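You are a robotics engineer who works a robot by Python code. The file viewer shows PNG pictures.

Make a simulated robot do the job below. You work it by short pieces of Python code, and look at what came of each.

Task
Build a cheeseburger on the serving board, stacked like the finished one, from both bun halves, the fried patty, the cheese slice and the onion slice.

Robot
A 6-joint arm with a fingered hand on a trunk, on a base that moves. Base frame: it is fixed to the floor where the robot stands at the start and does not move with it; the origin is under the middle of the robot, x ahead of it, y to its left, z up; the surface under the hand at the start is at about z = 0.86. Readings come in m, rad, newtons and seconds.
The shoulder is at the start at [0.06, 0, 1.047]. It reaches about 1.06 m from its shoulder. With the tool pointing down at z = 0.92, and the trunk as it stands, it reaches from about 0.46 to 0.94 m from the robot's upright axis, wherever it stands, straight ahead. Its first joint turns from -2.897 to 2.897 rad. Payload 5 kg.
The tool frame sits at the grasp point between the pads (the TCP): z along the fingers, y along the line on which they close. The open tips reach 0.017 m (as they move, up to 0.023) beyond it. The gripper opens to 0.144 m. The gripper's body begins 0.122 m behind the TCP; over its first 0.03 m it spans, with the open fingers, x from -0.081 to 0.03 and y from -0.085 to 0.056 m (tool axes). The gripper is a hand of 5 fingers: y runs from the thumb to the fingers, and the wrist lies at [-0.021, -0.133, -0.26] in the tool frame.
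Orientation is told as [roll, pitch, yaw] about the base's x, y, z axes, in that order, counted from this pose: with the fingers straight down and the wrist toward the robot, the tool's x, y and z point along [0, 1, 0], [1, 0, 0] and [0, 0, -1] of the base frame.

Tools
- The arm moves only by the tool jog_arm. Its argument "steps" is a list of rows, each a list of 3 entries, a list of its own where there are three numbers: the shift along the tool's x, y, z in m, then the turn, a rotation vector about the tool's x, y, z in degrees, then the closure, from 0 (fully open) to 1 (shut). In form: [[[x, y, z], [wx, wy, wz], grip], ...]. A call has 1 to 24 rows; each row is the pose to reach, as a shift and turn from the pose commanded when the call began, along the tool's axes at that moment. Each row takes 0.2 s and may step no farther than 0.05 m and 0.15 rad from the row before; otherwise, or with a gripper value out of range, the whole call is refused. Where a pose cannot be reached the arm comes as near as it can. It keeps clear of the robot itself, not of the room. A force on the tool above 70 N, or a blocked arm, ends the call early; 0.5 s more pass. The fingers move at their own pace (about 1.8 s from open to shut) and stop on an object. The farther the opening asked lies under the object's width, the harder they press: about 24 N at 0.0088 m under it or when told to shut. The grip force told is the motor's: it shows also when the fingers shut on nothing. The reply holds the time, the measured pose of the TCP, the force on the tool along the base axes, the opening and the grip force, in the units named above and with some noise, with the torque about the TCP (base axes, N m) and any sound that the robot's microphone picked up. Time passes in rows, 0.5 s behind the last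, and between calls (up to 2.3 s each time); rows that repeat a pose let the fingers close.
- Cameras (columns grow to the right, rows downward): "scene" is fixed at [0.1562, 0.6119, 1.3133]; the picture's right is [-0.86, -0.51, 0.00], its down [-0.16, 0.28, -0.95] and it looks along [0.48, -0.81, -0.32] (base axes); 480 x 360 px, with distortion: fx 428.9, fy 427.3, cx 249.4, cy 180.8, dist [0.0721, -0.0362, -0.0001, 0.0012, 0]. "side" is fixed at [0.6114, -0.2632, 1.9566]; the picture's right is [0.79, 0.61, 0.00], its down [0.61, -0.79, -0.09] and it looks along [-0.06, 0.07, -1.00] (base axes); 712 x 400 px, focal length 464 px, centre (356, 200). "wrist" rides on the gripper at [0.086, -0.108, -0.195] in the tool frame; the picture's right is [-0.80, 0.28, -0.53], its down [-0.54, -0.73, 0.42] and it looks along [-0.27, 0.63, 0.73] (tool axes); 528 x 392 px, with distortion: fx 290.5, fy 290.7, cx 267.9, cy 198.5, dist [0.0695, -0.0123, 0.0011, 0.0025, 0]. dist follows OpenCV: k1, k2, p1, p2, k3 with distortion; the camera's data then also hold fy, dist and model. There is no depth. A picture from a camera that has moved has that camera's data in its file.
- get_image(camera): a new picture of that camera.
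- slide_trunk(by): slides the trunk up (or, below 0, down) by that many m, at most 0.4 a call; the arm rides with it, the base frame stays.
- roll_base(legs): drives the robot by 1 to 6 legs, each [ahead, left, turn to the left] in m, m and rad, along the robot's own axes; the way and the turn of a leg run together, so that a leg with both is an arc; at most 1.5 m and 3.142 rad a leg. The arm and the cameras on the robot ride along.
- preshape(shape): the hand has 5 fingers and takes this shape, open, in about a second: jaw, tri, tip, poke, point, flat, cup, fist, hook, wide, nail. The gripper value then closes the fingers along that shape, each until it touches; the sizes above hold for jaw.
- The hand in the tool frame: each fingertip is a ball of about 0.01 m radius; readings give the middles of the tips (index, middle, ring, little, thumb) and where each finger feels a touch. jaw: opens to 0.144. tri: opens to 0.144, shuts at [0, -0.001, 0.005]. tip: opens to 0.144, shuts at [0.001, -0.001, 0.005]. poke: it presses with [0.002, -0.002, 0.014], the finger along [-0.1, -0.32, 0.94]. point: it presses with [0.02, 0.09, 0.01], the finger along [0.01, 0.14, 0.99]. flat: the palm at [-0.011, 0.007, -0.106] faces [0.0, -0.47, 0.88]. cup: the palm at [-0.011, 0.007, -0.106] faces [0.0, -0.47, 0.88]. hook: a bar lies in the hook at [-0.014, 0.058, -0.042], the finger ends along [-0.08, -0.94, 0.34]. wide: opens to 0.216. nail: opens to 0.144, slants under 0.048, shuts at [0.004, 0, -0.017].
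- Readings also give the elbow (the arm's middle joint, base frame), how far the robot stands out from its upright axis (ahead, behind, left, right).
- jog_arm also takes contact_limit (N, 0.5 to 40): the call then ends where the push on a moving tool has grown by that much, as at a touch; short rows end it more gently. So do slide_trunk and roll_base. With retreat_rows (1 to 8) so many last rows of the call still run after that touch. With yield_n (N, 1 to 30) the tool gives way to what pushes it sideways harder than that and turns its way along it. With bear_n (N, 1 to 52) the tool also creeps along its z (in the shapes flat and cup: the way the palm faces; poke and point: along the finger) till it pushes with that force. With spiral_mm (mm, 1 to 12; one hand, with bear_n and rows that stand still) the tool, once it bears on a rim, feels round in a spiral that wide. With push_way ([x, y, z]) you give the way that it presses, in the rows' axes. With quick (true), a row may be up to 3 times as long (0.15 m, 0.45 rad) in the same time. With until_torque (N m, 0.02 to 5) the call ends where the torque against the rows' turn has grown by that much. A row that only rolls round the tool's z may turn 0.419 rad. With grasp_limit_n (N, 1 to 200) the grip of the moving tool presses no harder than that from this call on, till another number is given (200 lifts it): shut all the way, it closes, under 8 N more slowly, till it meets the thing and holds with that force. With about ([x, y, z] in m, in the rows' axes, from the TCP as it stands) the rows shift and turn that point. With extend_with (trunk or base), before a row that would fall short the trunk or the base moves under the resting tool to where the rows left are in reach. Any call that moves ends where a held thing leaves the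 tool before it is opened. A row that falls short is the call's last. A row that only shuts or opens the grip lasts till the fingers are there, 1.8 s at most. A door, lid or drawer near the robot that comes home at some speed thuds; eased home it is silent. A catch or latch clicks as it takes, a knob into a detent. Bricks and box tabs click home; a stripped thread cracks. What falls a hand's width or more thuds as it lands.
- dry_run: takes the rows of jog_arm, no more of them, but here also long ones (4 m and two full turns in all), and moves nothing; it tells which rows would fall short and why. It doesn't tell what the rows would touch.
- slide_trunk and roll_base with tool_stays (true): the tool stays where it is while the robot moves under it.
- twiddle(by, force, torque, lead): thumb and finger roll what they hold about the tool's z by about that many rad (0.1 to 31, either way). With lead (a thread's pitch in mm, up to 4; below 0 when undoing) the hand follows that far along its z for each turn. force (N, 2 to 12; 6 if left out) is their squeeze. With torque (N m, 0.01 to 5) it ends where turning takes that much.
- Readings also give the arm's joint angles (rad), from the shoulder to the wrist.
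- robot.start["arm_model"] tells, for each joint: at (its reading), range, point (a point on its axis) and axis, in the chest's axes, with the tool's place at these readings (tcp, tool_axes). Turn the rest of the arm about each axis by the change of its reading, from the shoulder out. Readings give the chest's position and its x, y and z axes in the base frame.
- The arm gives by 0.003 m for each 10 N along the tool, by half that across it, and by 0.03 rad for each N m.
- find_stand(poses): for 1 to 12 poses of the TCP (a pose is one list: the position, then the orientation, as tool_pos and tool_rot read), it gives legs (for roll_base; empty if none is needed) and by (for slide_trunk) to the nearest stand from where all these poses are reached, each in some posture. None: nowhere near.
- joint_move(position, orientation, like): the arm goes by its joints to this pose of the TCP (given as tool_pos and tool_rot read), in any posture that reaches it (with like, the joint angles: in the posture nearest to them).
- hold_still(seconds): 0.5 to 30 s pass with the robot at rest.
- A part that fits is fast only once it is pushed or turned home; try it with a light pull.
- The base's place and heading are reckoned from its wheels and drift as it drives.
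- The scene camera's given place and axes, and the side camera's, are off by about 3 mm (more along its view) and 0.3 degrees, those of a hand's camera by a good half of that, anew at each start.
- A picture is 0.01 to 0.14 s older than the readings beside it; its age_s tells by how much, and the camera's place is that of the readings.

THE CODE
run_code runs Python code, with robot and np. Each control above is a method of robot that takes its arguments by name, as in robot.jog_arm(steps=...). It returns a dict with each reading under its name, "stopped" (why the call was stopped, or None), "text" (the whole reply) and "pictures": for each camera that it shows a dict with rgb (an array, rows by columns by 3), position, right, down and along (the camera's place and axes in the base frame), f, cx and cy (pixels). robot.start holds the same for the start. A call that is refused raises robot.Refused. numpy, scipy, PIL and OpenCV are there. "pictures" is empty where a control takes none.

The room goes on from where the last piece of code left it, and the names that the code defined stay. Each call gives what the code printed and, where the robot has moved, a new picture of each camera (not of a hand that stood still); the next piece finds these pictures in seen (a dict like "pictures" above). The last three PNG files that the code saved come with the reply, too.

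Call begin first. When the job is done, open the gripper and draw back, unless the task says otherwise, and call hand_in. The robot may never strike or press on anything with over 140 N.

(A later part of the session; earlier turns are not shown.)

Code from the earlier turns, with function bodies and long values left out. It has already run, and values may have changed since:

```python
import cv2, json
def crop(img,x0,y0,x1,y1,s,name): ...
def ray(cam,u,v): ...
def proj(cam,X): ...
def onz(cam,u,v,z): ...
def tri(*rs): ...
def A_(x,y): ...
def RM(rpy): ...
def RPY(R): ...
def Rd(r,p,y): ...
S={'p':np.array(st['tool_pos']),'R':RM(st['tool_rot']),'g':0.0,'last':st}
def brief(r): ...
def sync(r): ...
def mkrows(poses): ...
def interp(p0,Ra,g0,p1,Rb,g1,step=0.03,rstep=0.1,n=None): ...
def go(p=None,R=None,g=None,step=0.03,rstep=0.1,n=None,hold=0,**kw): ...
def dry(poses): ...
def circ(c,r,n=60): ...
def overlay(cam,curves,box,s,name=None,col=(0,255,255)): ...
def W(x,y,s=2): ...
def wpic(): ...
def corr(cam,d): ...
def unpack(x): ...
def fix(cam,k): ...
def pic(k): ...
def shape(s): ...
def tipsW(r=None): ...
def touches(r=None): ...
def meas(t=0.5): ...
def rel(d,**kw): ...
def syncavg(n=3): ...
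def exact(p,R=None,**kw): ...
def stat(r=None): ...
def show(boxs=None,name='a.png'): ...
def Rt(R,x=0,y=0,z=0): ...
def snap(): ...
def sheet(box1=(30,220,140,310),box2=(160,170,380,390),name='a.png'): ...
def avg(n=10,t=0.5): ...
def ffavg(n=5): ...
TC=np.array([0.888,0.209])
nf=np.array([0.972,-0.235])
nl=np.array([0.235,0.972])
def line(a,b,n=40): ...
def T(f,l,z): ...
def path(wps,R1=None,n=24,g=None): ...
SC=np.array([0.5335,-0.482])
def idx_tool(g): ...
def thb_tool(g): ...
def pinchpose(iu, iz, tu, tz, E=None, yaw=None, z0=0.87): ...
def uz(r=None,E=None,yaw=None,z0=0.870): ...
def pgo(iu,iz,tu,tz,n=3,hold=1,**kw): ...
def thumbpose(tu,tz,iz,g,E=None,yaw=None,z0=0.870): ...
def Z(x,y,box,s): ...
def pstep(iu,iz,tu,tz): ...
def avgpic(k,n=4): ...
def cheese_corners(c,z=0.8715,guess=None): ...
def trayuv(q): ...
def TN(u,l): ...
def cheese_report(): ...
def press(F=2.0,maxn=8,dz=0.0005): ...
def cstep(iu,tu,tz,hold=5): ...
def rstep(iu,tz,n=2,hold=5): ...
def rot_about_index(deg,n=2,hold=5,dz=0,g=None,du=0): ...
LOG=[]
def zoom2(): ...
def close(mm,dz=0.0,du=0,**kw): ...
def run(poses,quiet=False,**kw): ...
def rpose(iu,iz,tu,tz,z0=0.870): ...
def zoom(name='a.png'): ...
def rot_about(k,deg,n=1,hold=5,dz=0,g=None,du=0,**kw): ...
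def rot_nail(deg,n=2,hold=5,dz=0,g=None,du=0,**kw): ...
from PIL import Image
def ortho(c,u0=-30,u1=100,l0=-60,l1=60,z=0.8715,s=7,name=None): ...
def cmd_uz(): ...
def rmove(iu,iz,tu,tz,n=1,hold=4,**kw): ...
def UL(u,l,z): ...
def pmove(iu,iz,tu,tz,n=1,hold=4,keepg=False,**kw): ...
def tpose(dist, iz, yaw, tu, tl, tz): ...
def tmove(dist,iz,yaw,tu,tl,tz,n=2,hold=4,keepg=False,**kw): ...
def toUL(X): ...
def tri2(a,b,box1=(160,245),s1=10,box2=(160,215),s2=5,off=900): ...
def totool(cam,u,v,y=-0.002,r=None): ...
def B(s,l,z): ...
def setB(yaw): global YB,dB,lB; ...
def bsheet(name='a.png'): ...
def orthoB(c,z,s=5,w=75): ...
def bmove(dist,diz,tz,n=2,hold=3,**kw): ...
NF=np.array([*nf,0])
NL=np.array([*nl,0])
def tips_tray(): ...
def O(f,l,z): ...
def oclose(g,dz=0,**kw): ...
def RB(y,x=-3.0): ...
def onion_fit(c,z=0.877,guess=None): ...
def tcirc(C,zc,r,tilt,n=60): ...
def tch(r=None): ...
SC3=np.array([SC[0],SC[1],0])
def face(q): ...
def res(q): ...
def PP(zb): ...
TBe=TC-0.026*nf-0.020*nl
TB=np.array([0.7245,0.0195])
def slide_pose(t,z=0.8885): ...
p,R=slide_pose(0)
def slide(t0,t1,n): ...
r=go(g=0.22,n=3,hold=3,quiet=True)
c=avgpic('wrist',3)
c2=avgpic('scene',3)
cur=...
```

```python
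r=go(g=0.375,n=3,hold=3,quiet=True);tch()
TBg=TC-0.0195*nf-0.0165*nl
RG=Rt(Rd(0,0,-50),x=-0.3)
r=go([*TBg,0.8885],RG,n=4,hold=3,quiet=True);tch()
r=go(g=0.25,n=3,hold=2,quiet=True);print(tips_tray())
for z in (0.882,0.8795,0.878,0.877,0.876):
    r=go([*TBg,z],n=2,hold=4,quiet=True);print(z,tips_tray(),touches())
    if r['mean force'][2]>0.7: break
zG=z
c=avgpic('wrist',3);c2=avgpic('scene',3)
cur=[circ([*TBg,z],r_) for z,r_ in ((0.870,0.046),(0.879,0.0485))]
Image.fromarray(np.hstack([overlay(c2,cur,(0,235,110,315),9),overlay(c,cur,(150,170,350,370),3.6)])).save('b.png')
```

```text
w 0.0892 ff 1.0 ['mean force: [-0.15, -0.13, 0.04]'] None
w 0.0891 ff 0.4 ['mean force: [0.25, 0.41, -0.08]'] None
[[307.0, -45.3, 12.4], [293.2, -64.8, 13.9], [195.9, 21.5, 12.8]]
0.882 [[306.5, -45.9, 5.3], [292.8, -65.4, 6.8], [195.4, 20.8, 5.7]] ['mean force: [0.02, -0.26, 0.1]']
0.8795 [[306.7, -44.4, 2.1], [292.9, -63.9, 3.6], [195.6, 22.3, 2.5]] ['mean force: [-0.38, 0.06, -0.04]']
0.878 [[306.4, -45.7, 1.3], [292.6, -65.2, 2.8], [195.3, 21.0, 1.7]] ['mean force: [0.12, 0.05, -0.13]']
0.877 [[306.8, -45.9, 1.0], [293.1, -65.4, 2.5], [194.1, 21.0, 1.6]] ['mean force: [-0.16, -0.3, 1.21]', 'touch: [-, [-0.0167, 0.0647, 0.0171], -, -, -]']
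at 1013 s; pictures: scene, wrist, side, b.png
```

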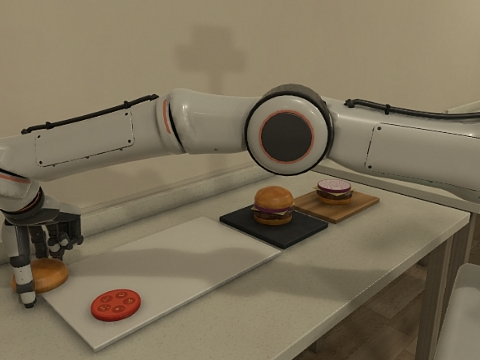

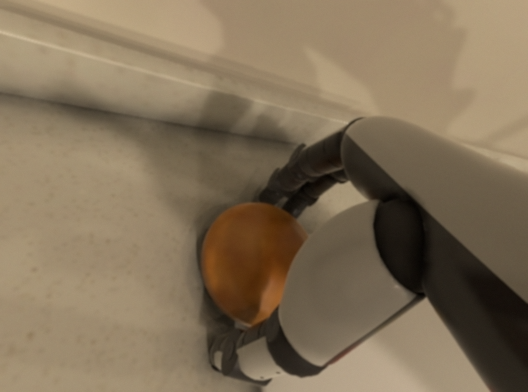

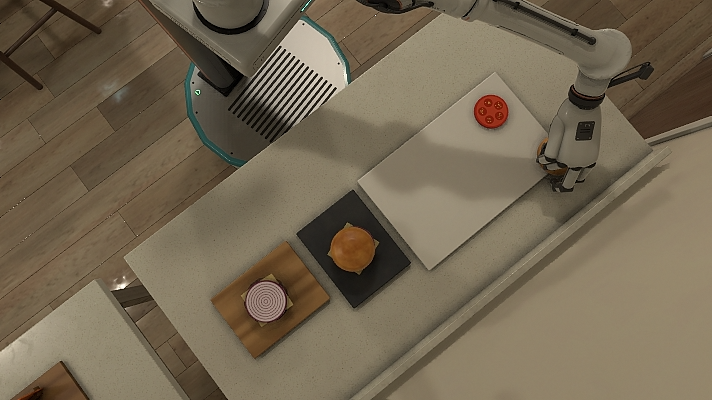

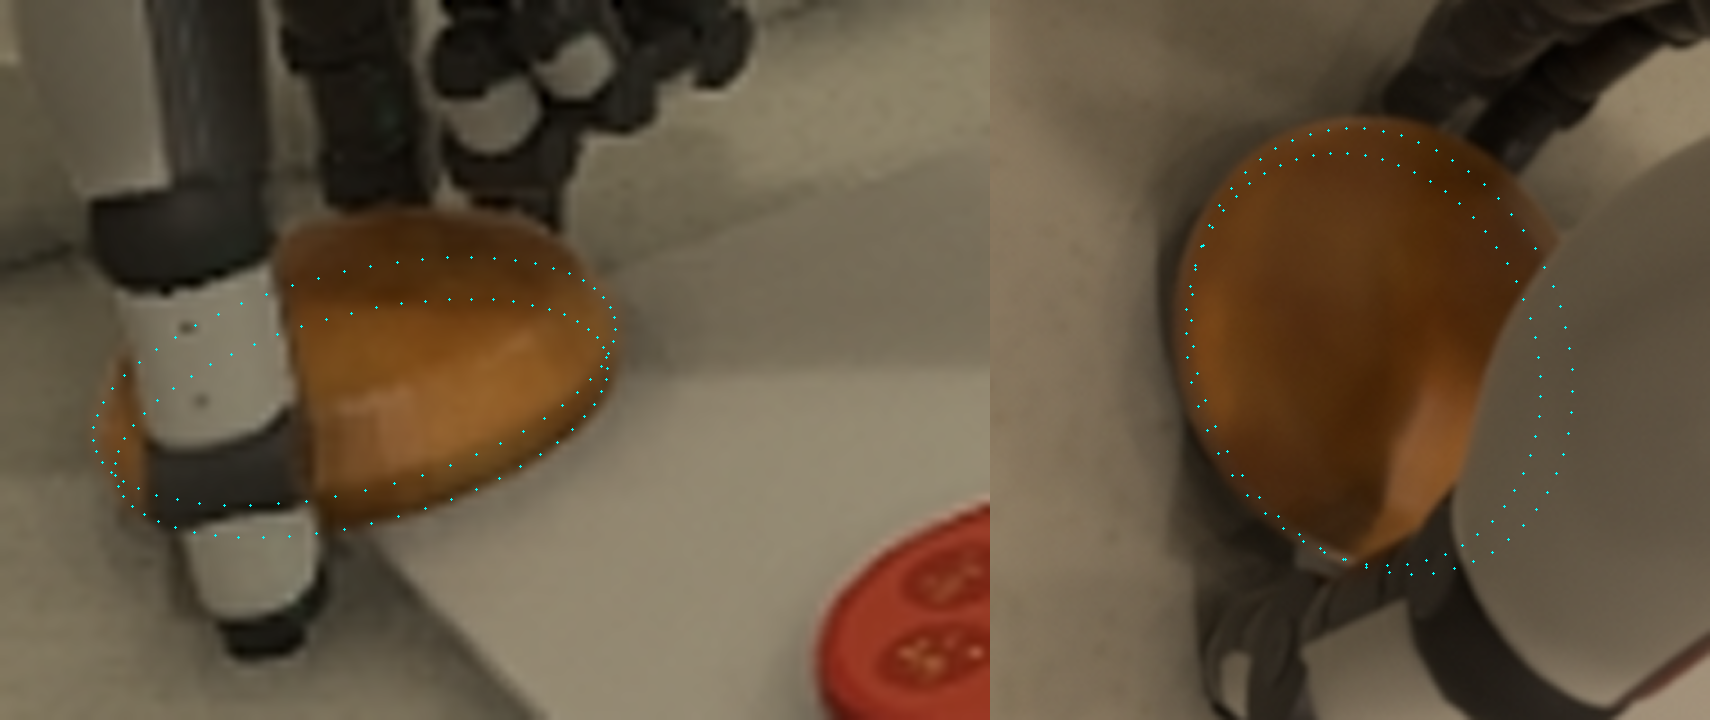

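```python
LOG.clear()
go([*TBg,zG+0.0004],n=1,quiet=True)
for g in (0.36,0.40,0.44):
    r=go(g=g,n=2,hold=4,quiet=True,grasp_limit_n=2);print(g,tips_tray());tch();snap()
r=go(S['p']+[0,0,0.010],n=5,hold=4,quiet=True);tch();stat();snap()
sheet(box1=(0,230,90,315),box2=(160,170,350,370))
```

```text
0.36 [[300.2, -41.9, 0.9], [286.3, -63.3, 2.3], [200.1, 17.9, 2.0]]
w 0.0952 ff 1.8 ['mean force: [0.06, -0.04, 1.9]', 'touch: [-, [-0.0174, 0.0573, 0.0166], -, -, [0.0055, -0.0663, 0.0163]]'] None
0.4 [[296.4, -40.3, 1.5], [281.9, -60.1, 1.8], [203.1, 15.0, 2.7]]
w 0.086 ff 1.0 ['mean force: [0.0, 0.29, 1.81]', 'touch: [-, [-0.0198, 0.0517, 0.0171], -, -, [0.0054, -0.0613, 0.0166]]'] None
0.44 [[295.1, -37.6, 1.4], [281.1, -58.4, 2.0], [204.6, 13.2, 3.1]]
w 0.0811 ff 1.8 ['mean force: [0.07, 0.23, 2.33]', 'touch: [-, [-0.0198, 0.049, 0.0173], -, -, [0.0065, -0.0581, 0.0173]]'] None
w 0.079 ff 1.0 ['mean force: [0.21, 0.12, -0.18]'] None
w 0.079 ff 1.0 ['mean force: [0.21, 0.12, -0.18]'] [[12.2, 49.5, 5.4], [-12.9, 49.2, 6.6], [0.4, -50.7, 5.2]]
at 1021 s; pictures: scene, wrist, side, a.png
```

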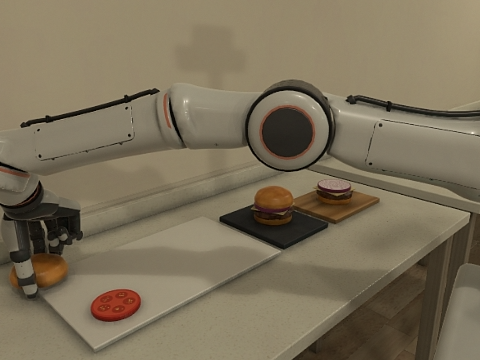

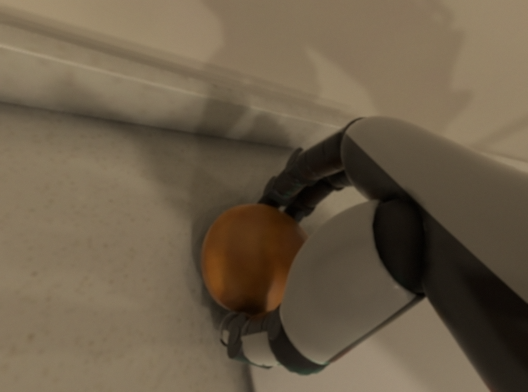

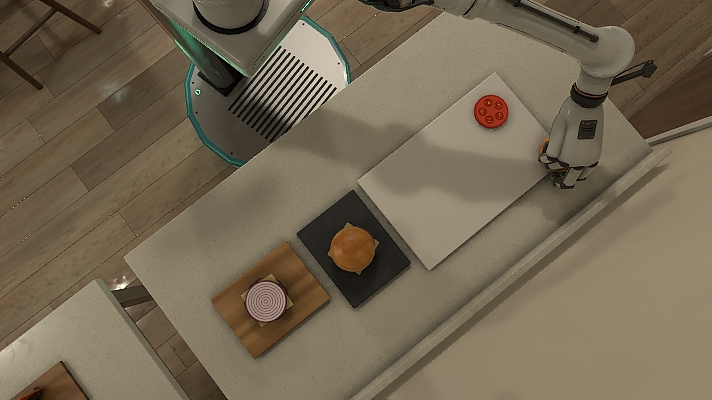

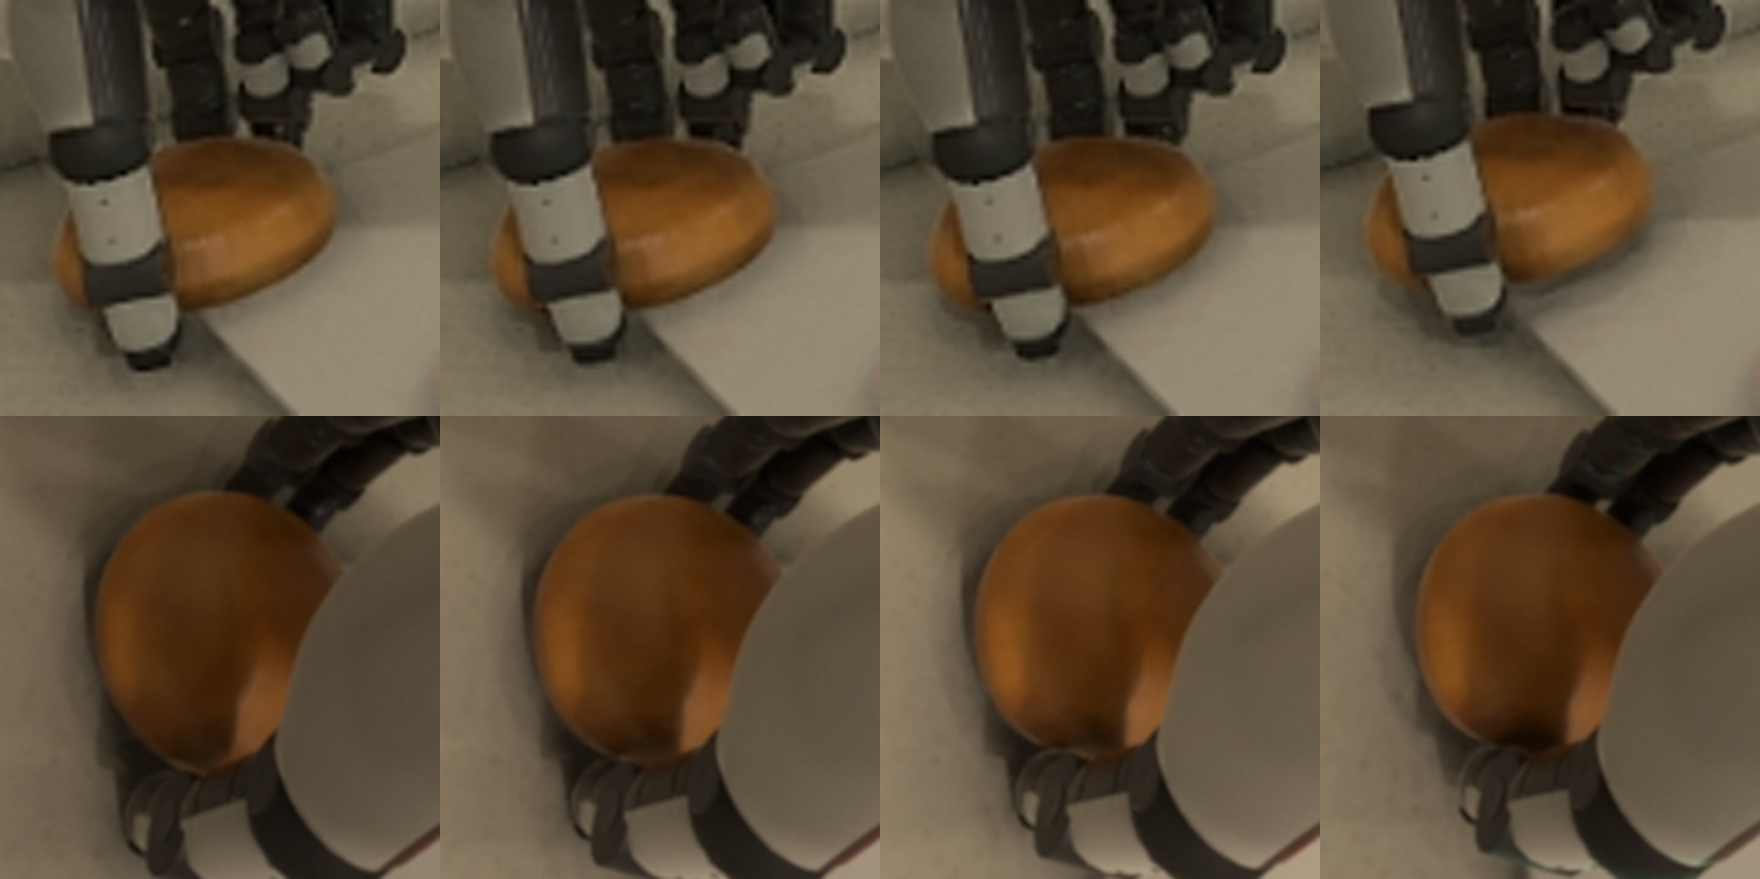

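```python
def TN3(u,l,z): return np.array([*TN(u,l),z])
LOG.clear();snap()
r=run(path([S['p']+[0,0,0.010],TN3(0.22,-0.08,0.898),TN3(0.19,-0.17,0.898)],Rd(0,0,-65),n=16),quiet=True);tch();snap()
if not r['stopped']:
    r=run(path([TN3(0.05,-0.33,0.898)],Rd(0,0,-95),n=16),quiet=True);tch();snap()
ims=[overlay(b,[],(170,180,340,360),3) for a,b in LOG]
Image.fromarray(np.hstack(ims)).save('a.png')
Image.fromarray(overlay(avgpic('scene',3),[],(185,195,285,280),8)).save('b.png')
```

```text
w 0.079 ff 0.4 [] None
w 0.079 ff 0.4 [] None
at 1028 s; pictures: scene, wrist, side, a.png, b.png
```

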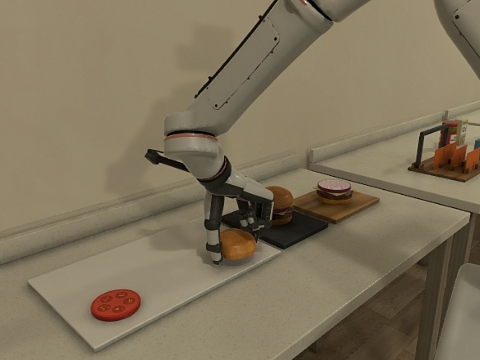

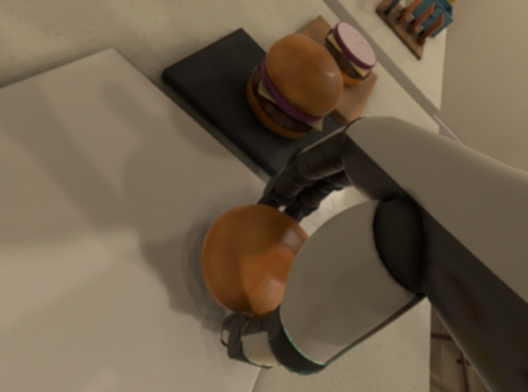

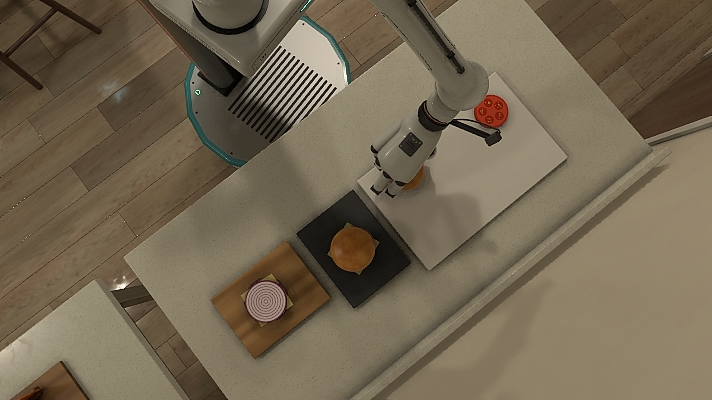

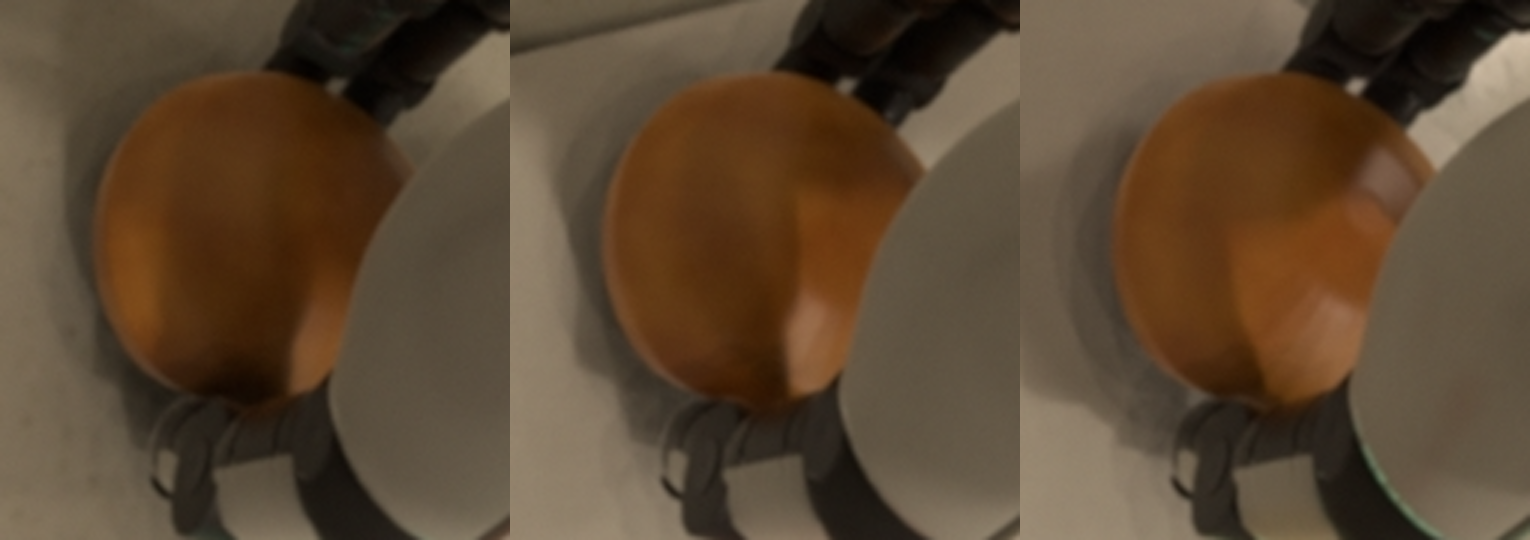

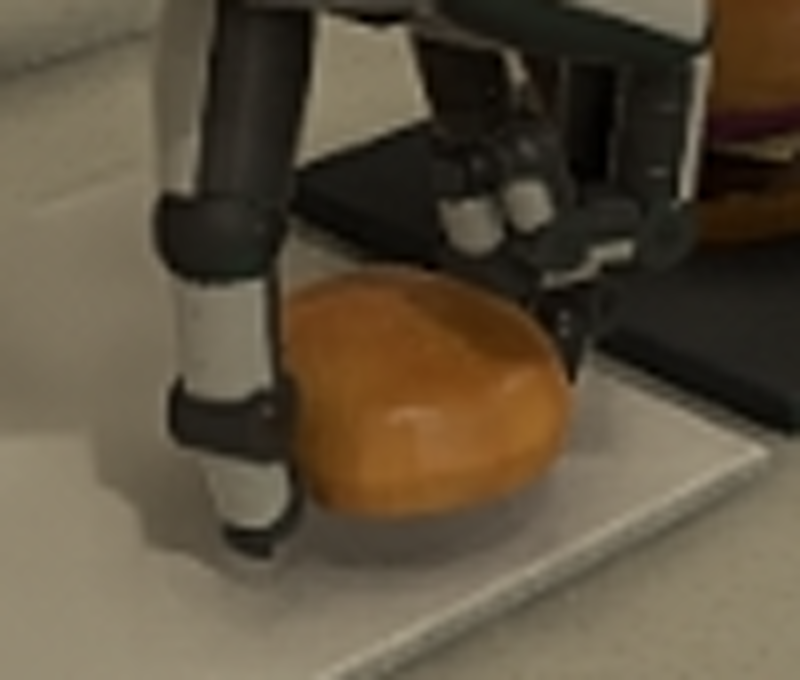

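```python
c3=avgpic('side',4);setB(-8)
Image.fromarray(orthoB(c3,0.917)).save('c.png')
OC=onion_fit(c3,z=0.918,guess=np.array(SC));print(OC,SC)
pA=SC3-NF*0.115+NL*0.09+[0,0,0.908]
r=run(path([TN3(-0.02,-0.40,0.902),TN3(-0.03,-0.50,0.905),pA],Rd(0,0,-106),n=24),quiet=True);tch()
if not r['stopped']:
    r=run(path([SC3-NF*0.105+NL*0.06+[0,0,0.952],SC3+[0,0,0.952]],n=16),quiet=True);tch()
    r=meas();tch();brief(r)
c=avgpic('wrist',3);c2=avgpic('scene',3)
r=S['last'];pm=np.array(r['tool_pos'])
cur=[circ([pm[0],pm[1],pm[2]+dz],r_) for dz,r_ in ((-0.007,0.046),(0.002,0.0485))]+[circ([*OC,0.918],0.0455)]
Image.fromarray(np.hstack([overlay(c2,cur,(295,150,375,225),9)[:672],overlay(c,cur,(170,190,338,358),4)])).save('a.png')
```

```text
[ 0.5345 -0.4829] [ 0.5335 -0.482 ]
w 0.0789 ff 0.6 [] None
w 0.0789 ff 0.7 [] None
w 0.0789 ff 0.2 ['mean force: [-0.2, 0.18, -0.24]'] None
t 1037.5 pos [0.5321, -0.4816, 0.9511] rpy [   0.    -0.2 -106.2] F [0.4, 0.8, 0.0] w 0.0789 ff 0.2 stop None
at 1037 s; pictures: scene, wrist, side, c.png, a.png
```

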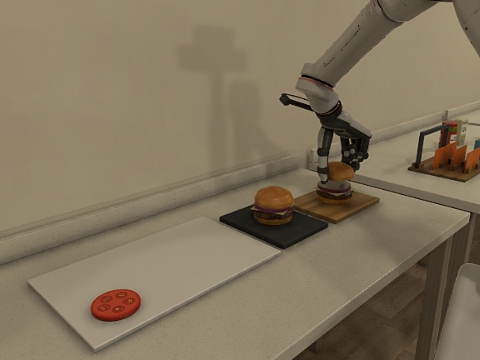

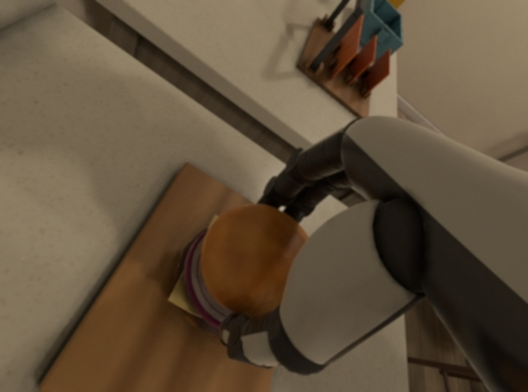

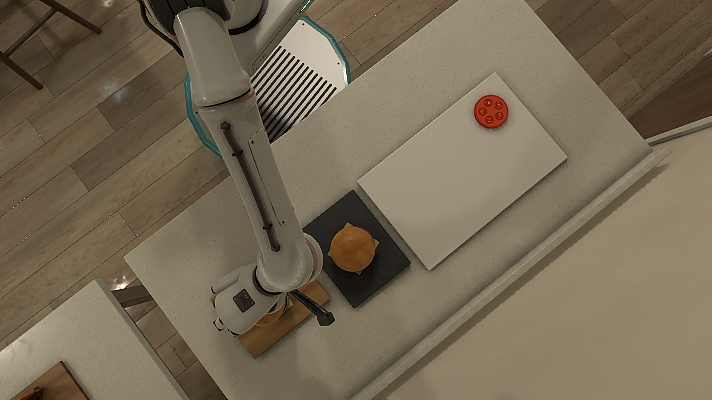

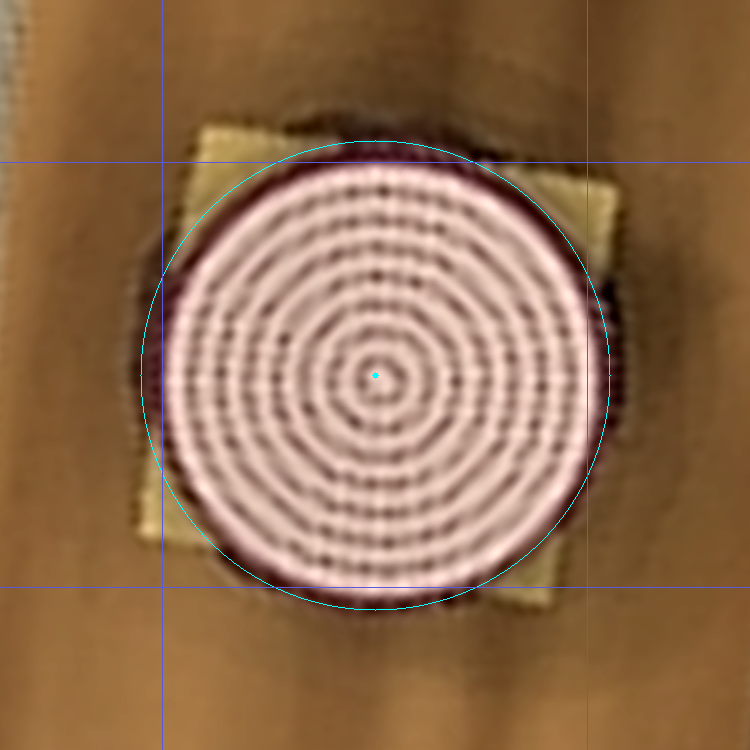

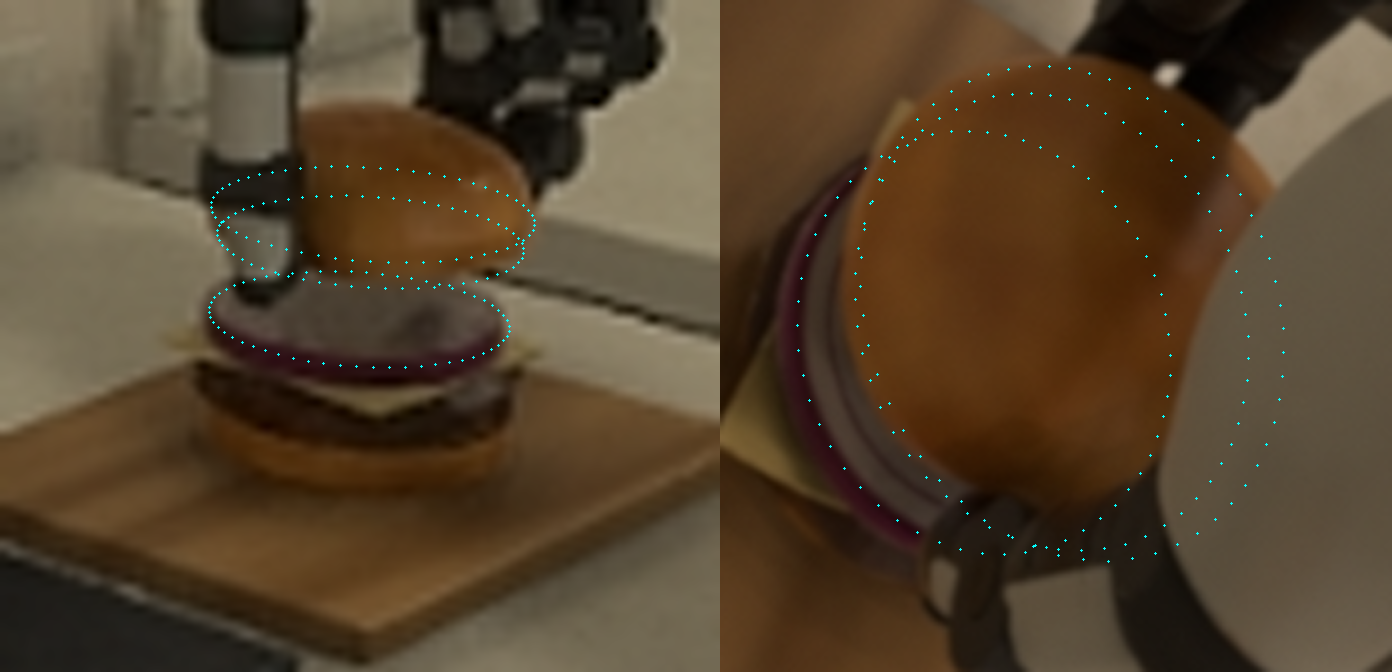

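```python
PT=np.array([0.5340,-0.4818])
LOG.clear()
for z in (0.941,0.937,0.935,0.9335):
    r=go([*PT,z],n=2,hold=4,quiet=True);print(z,r['tool_pos']);tch()
    if r['stopped'] or r['mean force'][2]>0.3 or 'touch: ' in r['text']: break
snap()
if r['mean force'][2]>0.8: z+=0.001
r=go([*PT,z-0.0005],g=0.405,n=1,hold=4,quiet=True);tch();snap()
r=go([*PT,z-0.002],g=0.375,n=1,hold=4,quiet=True);tch();snap()
sheet(box1=(300,150,375,222),box2=(160,180,340,360))
```

```text
0.941 [0.5348, -0.4816, 0.941]
w 0.0789 ff 1.5 ['mean force: [0.08, 0.21, -0.32]'] None
0.937 [0.5328, -0.4823, 0.9368]
w 0.0789 ff 0.5 ['mean force: [0.27, -0.3, -0.43]'] None
0.935 [0.5343, -0.481, 0.9354]
w 0.0789 ff 0.4 ['mean force: [-0.2, -0.29, -0.13]'] None
0.9335 [0.5333, -0.4806, 0.9337]
w 0.079 ff 0.3 ['mean force: [0.03, 0.27, 0.42]', 'touch: [-, -, -, -, [0.0001, -0.0459, 0.0131]]'] None
w 0.0877 ff 2.1 ['mean force: [0.46, 0.07, -0.54]'] None
w 0.0917 ff 0.0 ['mean force: [-0.13, -0.02, -0.38]'] None
at 1046 s; pictures: scene, wrist, side, a.png
```

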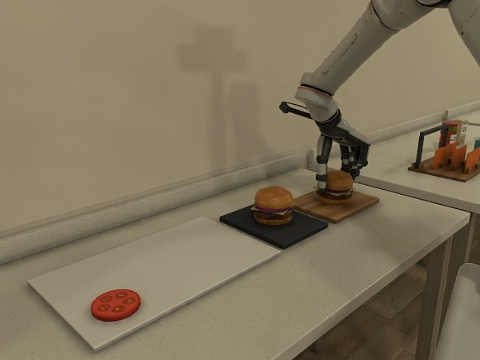

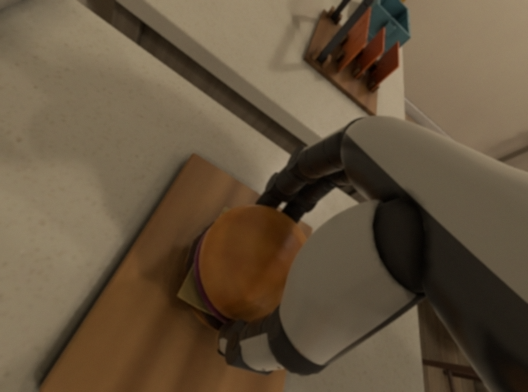

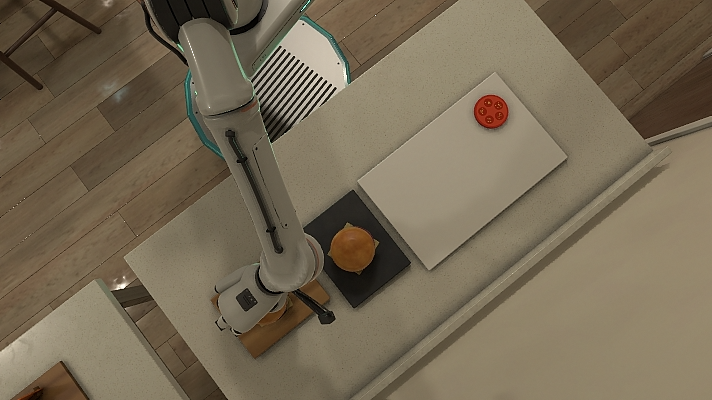

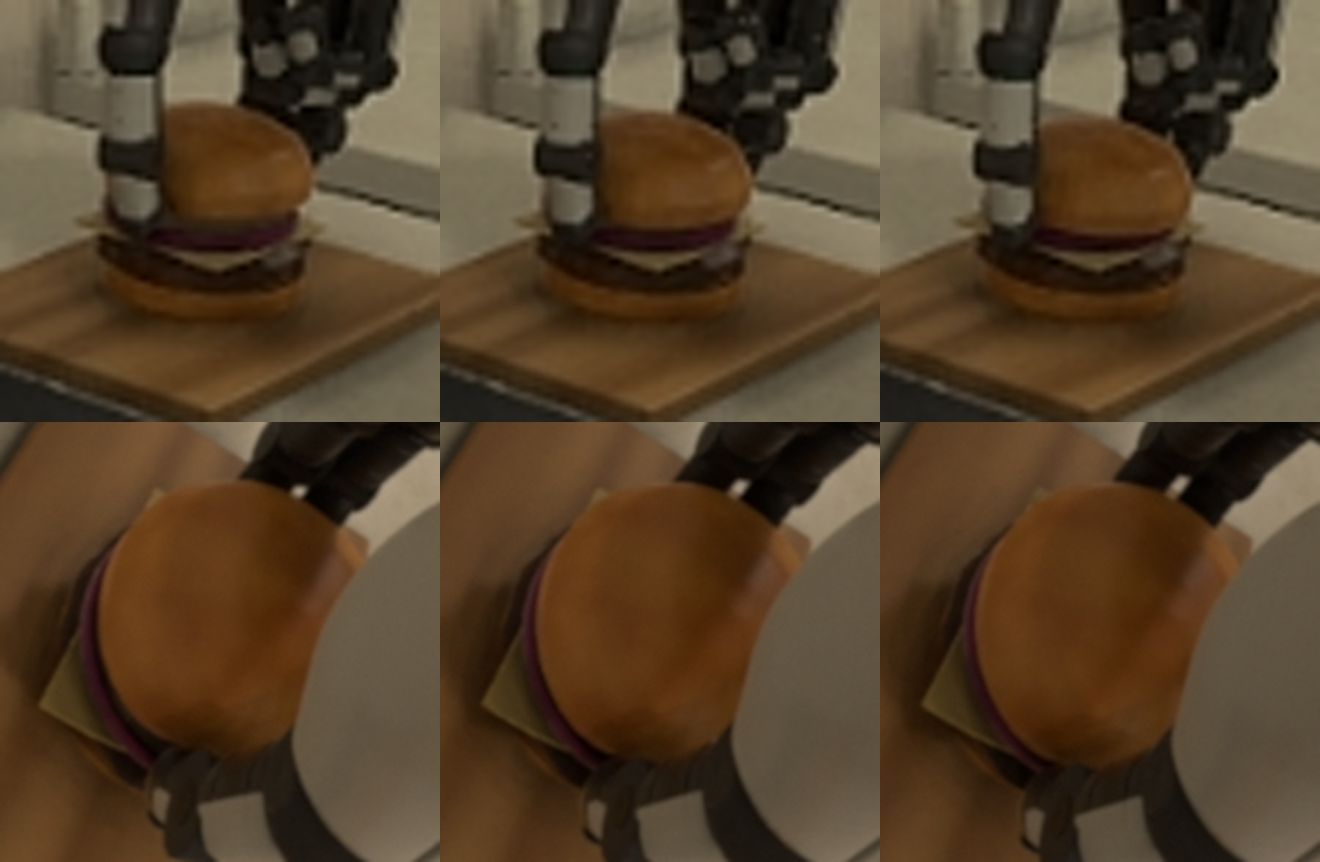

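```python
r=go([*PT,z-0.0035],g=0.34,n=1,hold=4,quiet=True);tch()
r=go(g=0.15,n=5,hold=2,quiet=True);tch()
go(S['p']+[0,0,0.07],n=8,quiet=True)
go([0.50,-0.44,1.06],Rd(0,0,-100),hold=1,quiet=True)
cw=avgpic('wrist',3)
run(path([[0.50,-0.25,1.08],[0.52,-0.03,1.08]],Rd(0,10,-80),n=18,g=0.0));r=meas(2.0)
c2=avgpic('scene',6);c3=avgpic('side',6);c=avgpic('wrist',3)
Image.fromarray(np.hstack([overlay(c2,[],(240,160,390,240),9),cv2.resize(orthoB(c3,0.925),(720,720))])).save('a.png')
q=proj(cw,np.array([[*SC,0.915]]))[0].astype(int)
Image.fromarray(overlay(cw,[],(max(q[0]-80,0),q[1]-80,q[0]+80,q[1]+80),5)).save('b.png')
```

```text
w 0.096 ff 0.1 ['mean force: [0.28, 0.07, -0.07]'] None
w 0.1241 ff 0.0 ['mean force: [0.01, 0.07, 0.18]'] None
t 1056.7 pos [0.5189, -0.0294, 1.0803] rpy [ -0.1   9.9 -80.3] F [-0.4, 0.0, 0.0] w 0.1368 ff 0.0 stop None
at 1059 s; pictures: scene, wrist, side, b.png
```

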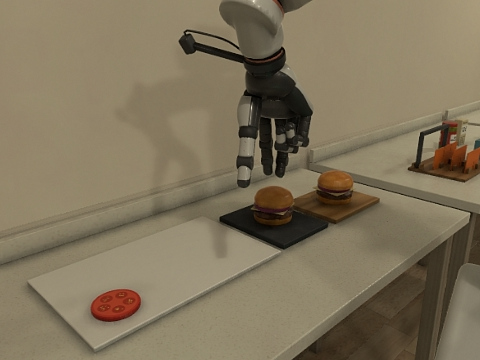

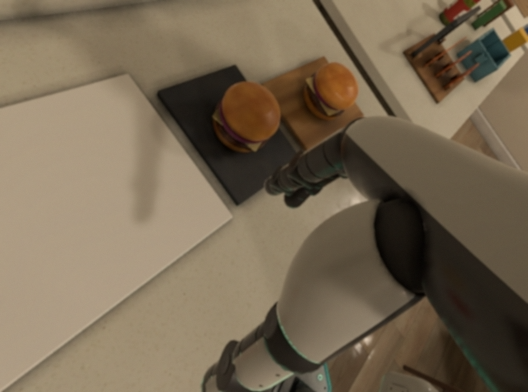

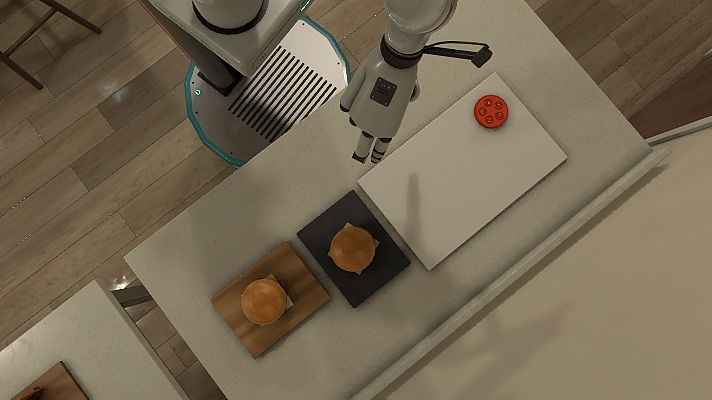

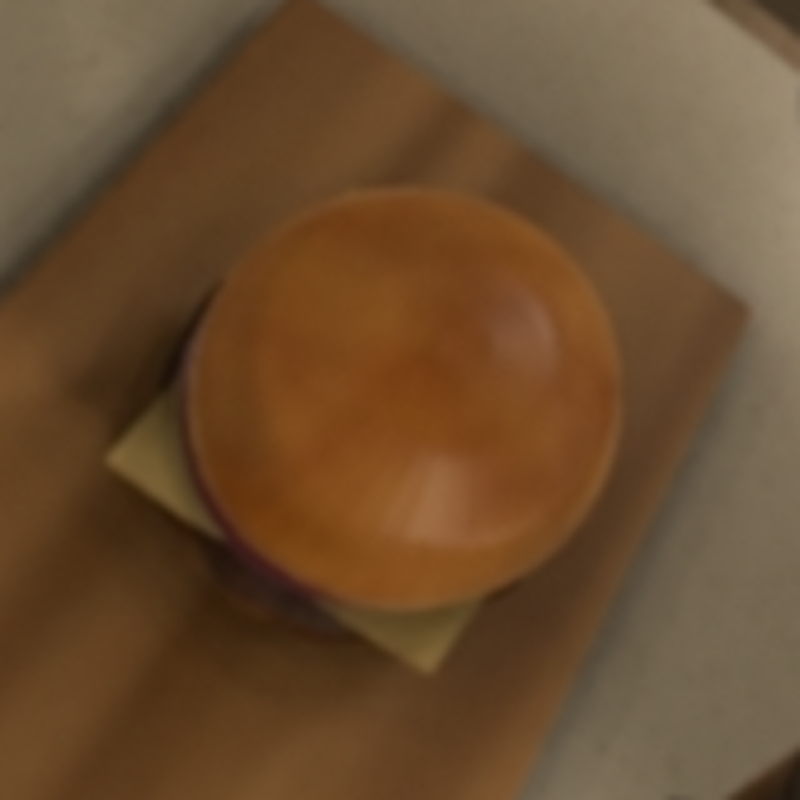

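```python
Image.fromarray(np.hstack([overlay(c2,[],(240,160,390,240),9),cv2.resize(orthoB(c3,0.925),(720,720))])).save('f1.png')
s0=robot.start['pictures']
Image.fromarray(np.vstack([np.hstack([s0['side']['rgb'],c3['rgb']]),np.hstack([cv2.resize(s0['scene']['rgb'],(712,534)),cv2.resize(c2['rgb'],(712,534))])])).save('f2.png')
print(S['last']['text'])
```

```text
time_s: 1058.7
tool_pos: [0.5189, -0.0294, 1.0803]
tool_rot: [-0.002, 0.172, -1.401]
contact_force: [0.0, 0.6, -0.9]
mean force: [0.1, -0.19, 0.1]
torque: [-0.03, 0.02, 0.01]
gripper_width: 0.1368
finger_force: 0.1
shape: tri
fingertips: [[0.0125, 0.0798, 0.0044], [-0.0117, 0.0821, 0.0058], [-0.035, -0.0102, -0.0789], [-0.0522, -0.0107, -0.0882], [0.0004, -0.0826, 0.0028]]
joint angles: [-0.122, -0.003, 0.0, 2.016, -0.909, 1.37, 1.354]
elbow: [0.0988, 0.0088, 1.4985]
trunk travel left (down, up): [-0.554, 0.036]
robot x, y, heading: [-0.0024, 0.0011, 0.004]
stands out: [0.608, 0.319, 0.319, 0.319]
chest position: [0.002, 0.001, 1.1452]
chest axes: [[1.0, 0.0, -0.0006], [0.0, 1.0, -0.0004], [0.0006, 0.0004, 1.0]]
at 1059 s; pictures: f2.png
```

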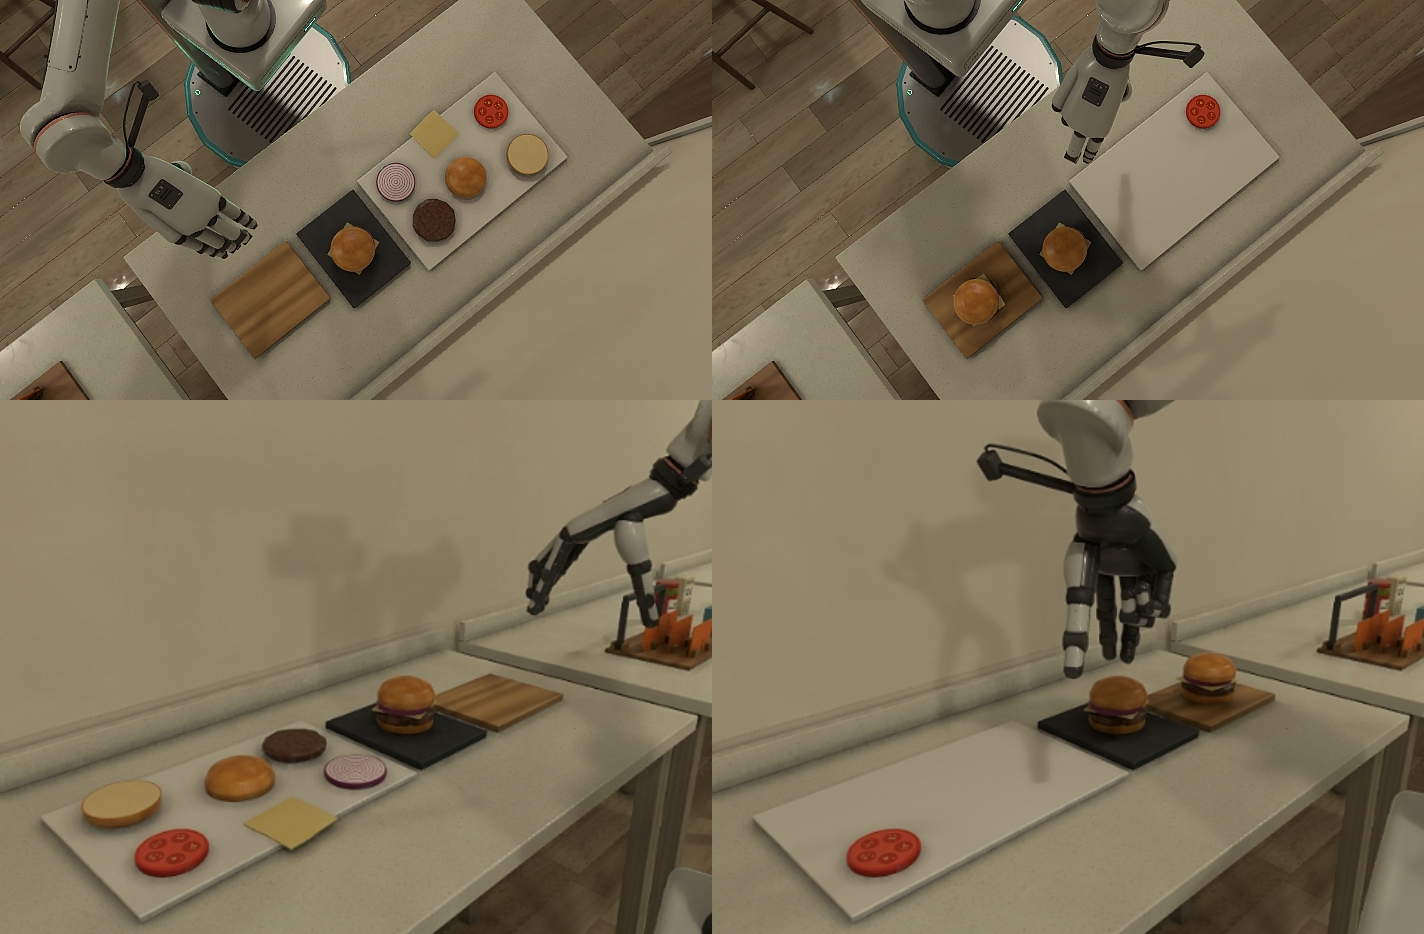

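```python
Image.fromarray(overlay(c2,[],(240,160,390,240),9)).save('g1.png')
Image.fromarray(orthoB(c3,0.925)).save('g2.png')
import os;print(os.getcwd())
```

```text
/workdir/runs/start0
at 1059 s; pictures: g1.png, g2.png
```

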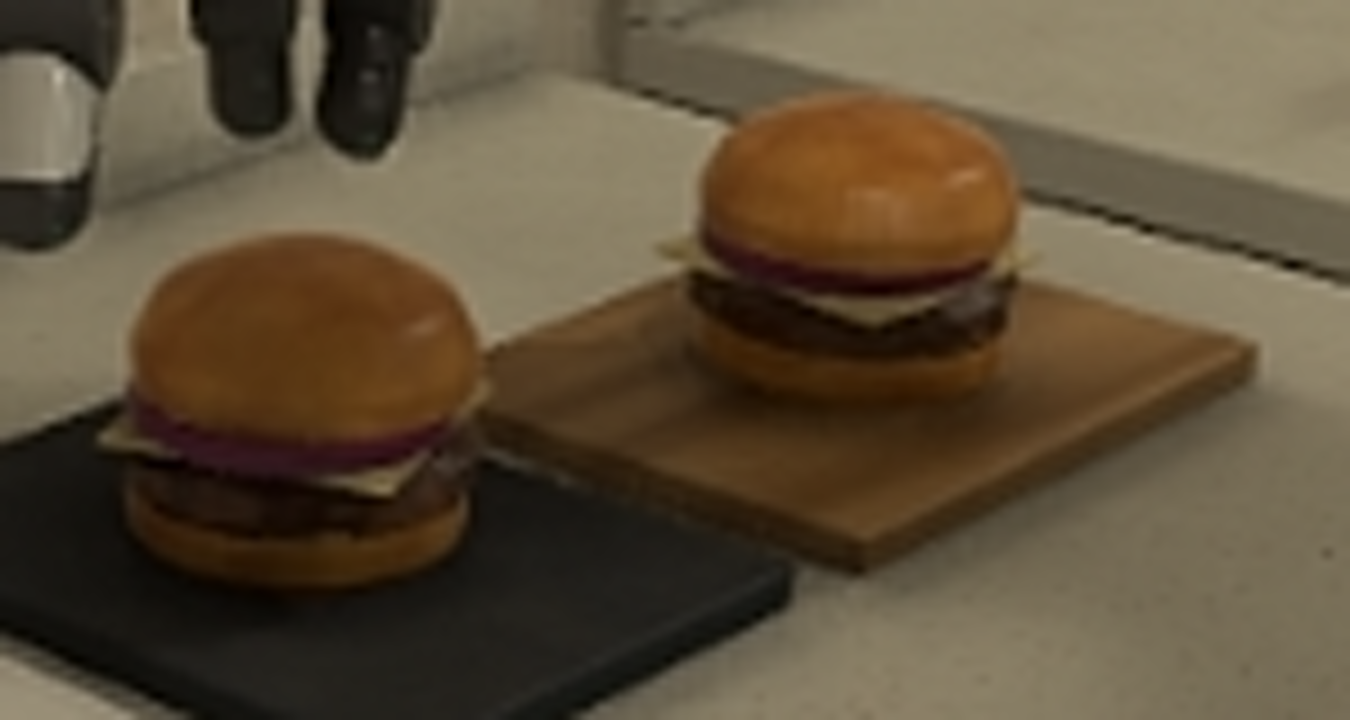

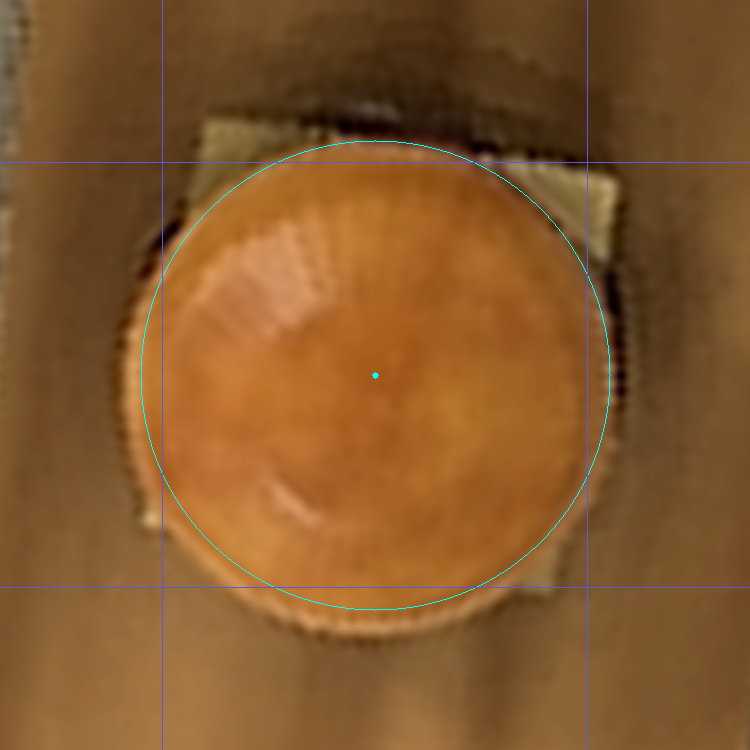

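Request:
hand_in()

```text
Handed in.
```

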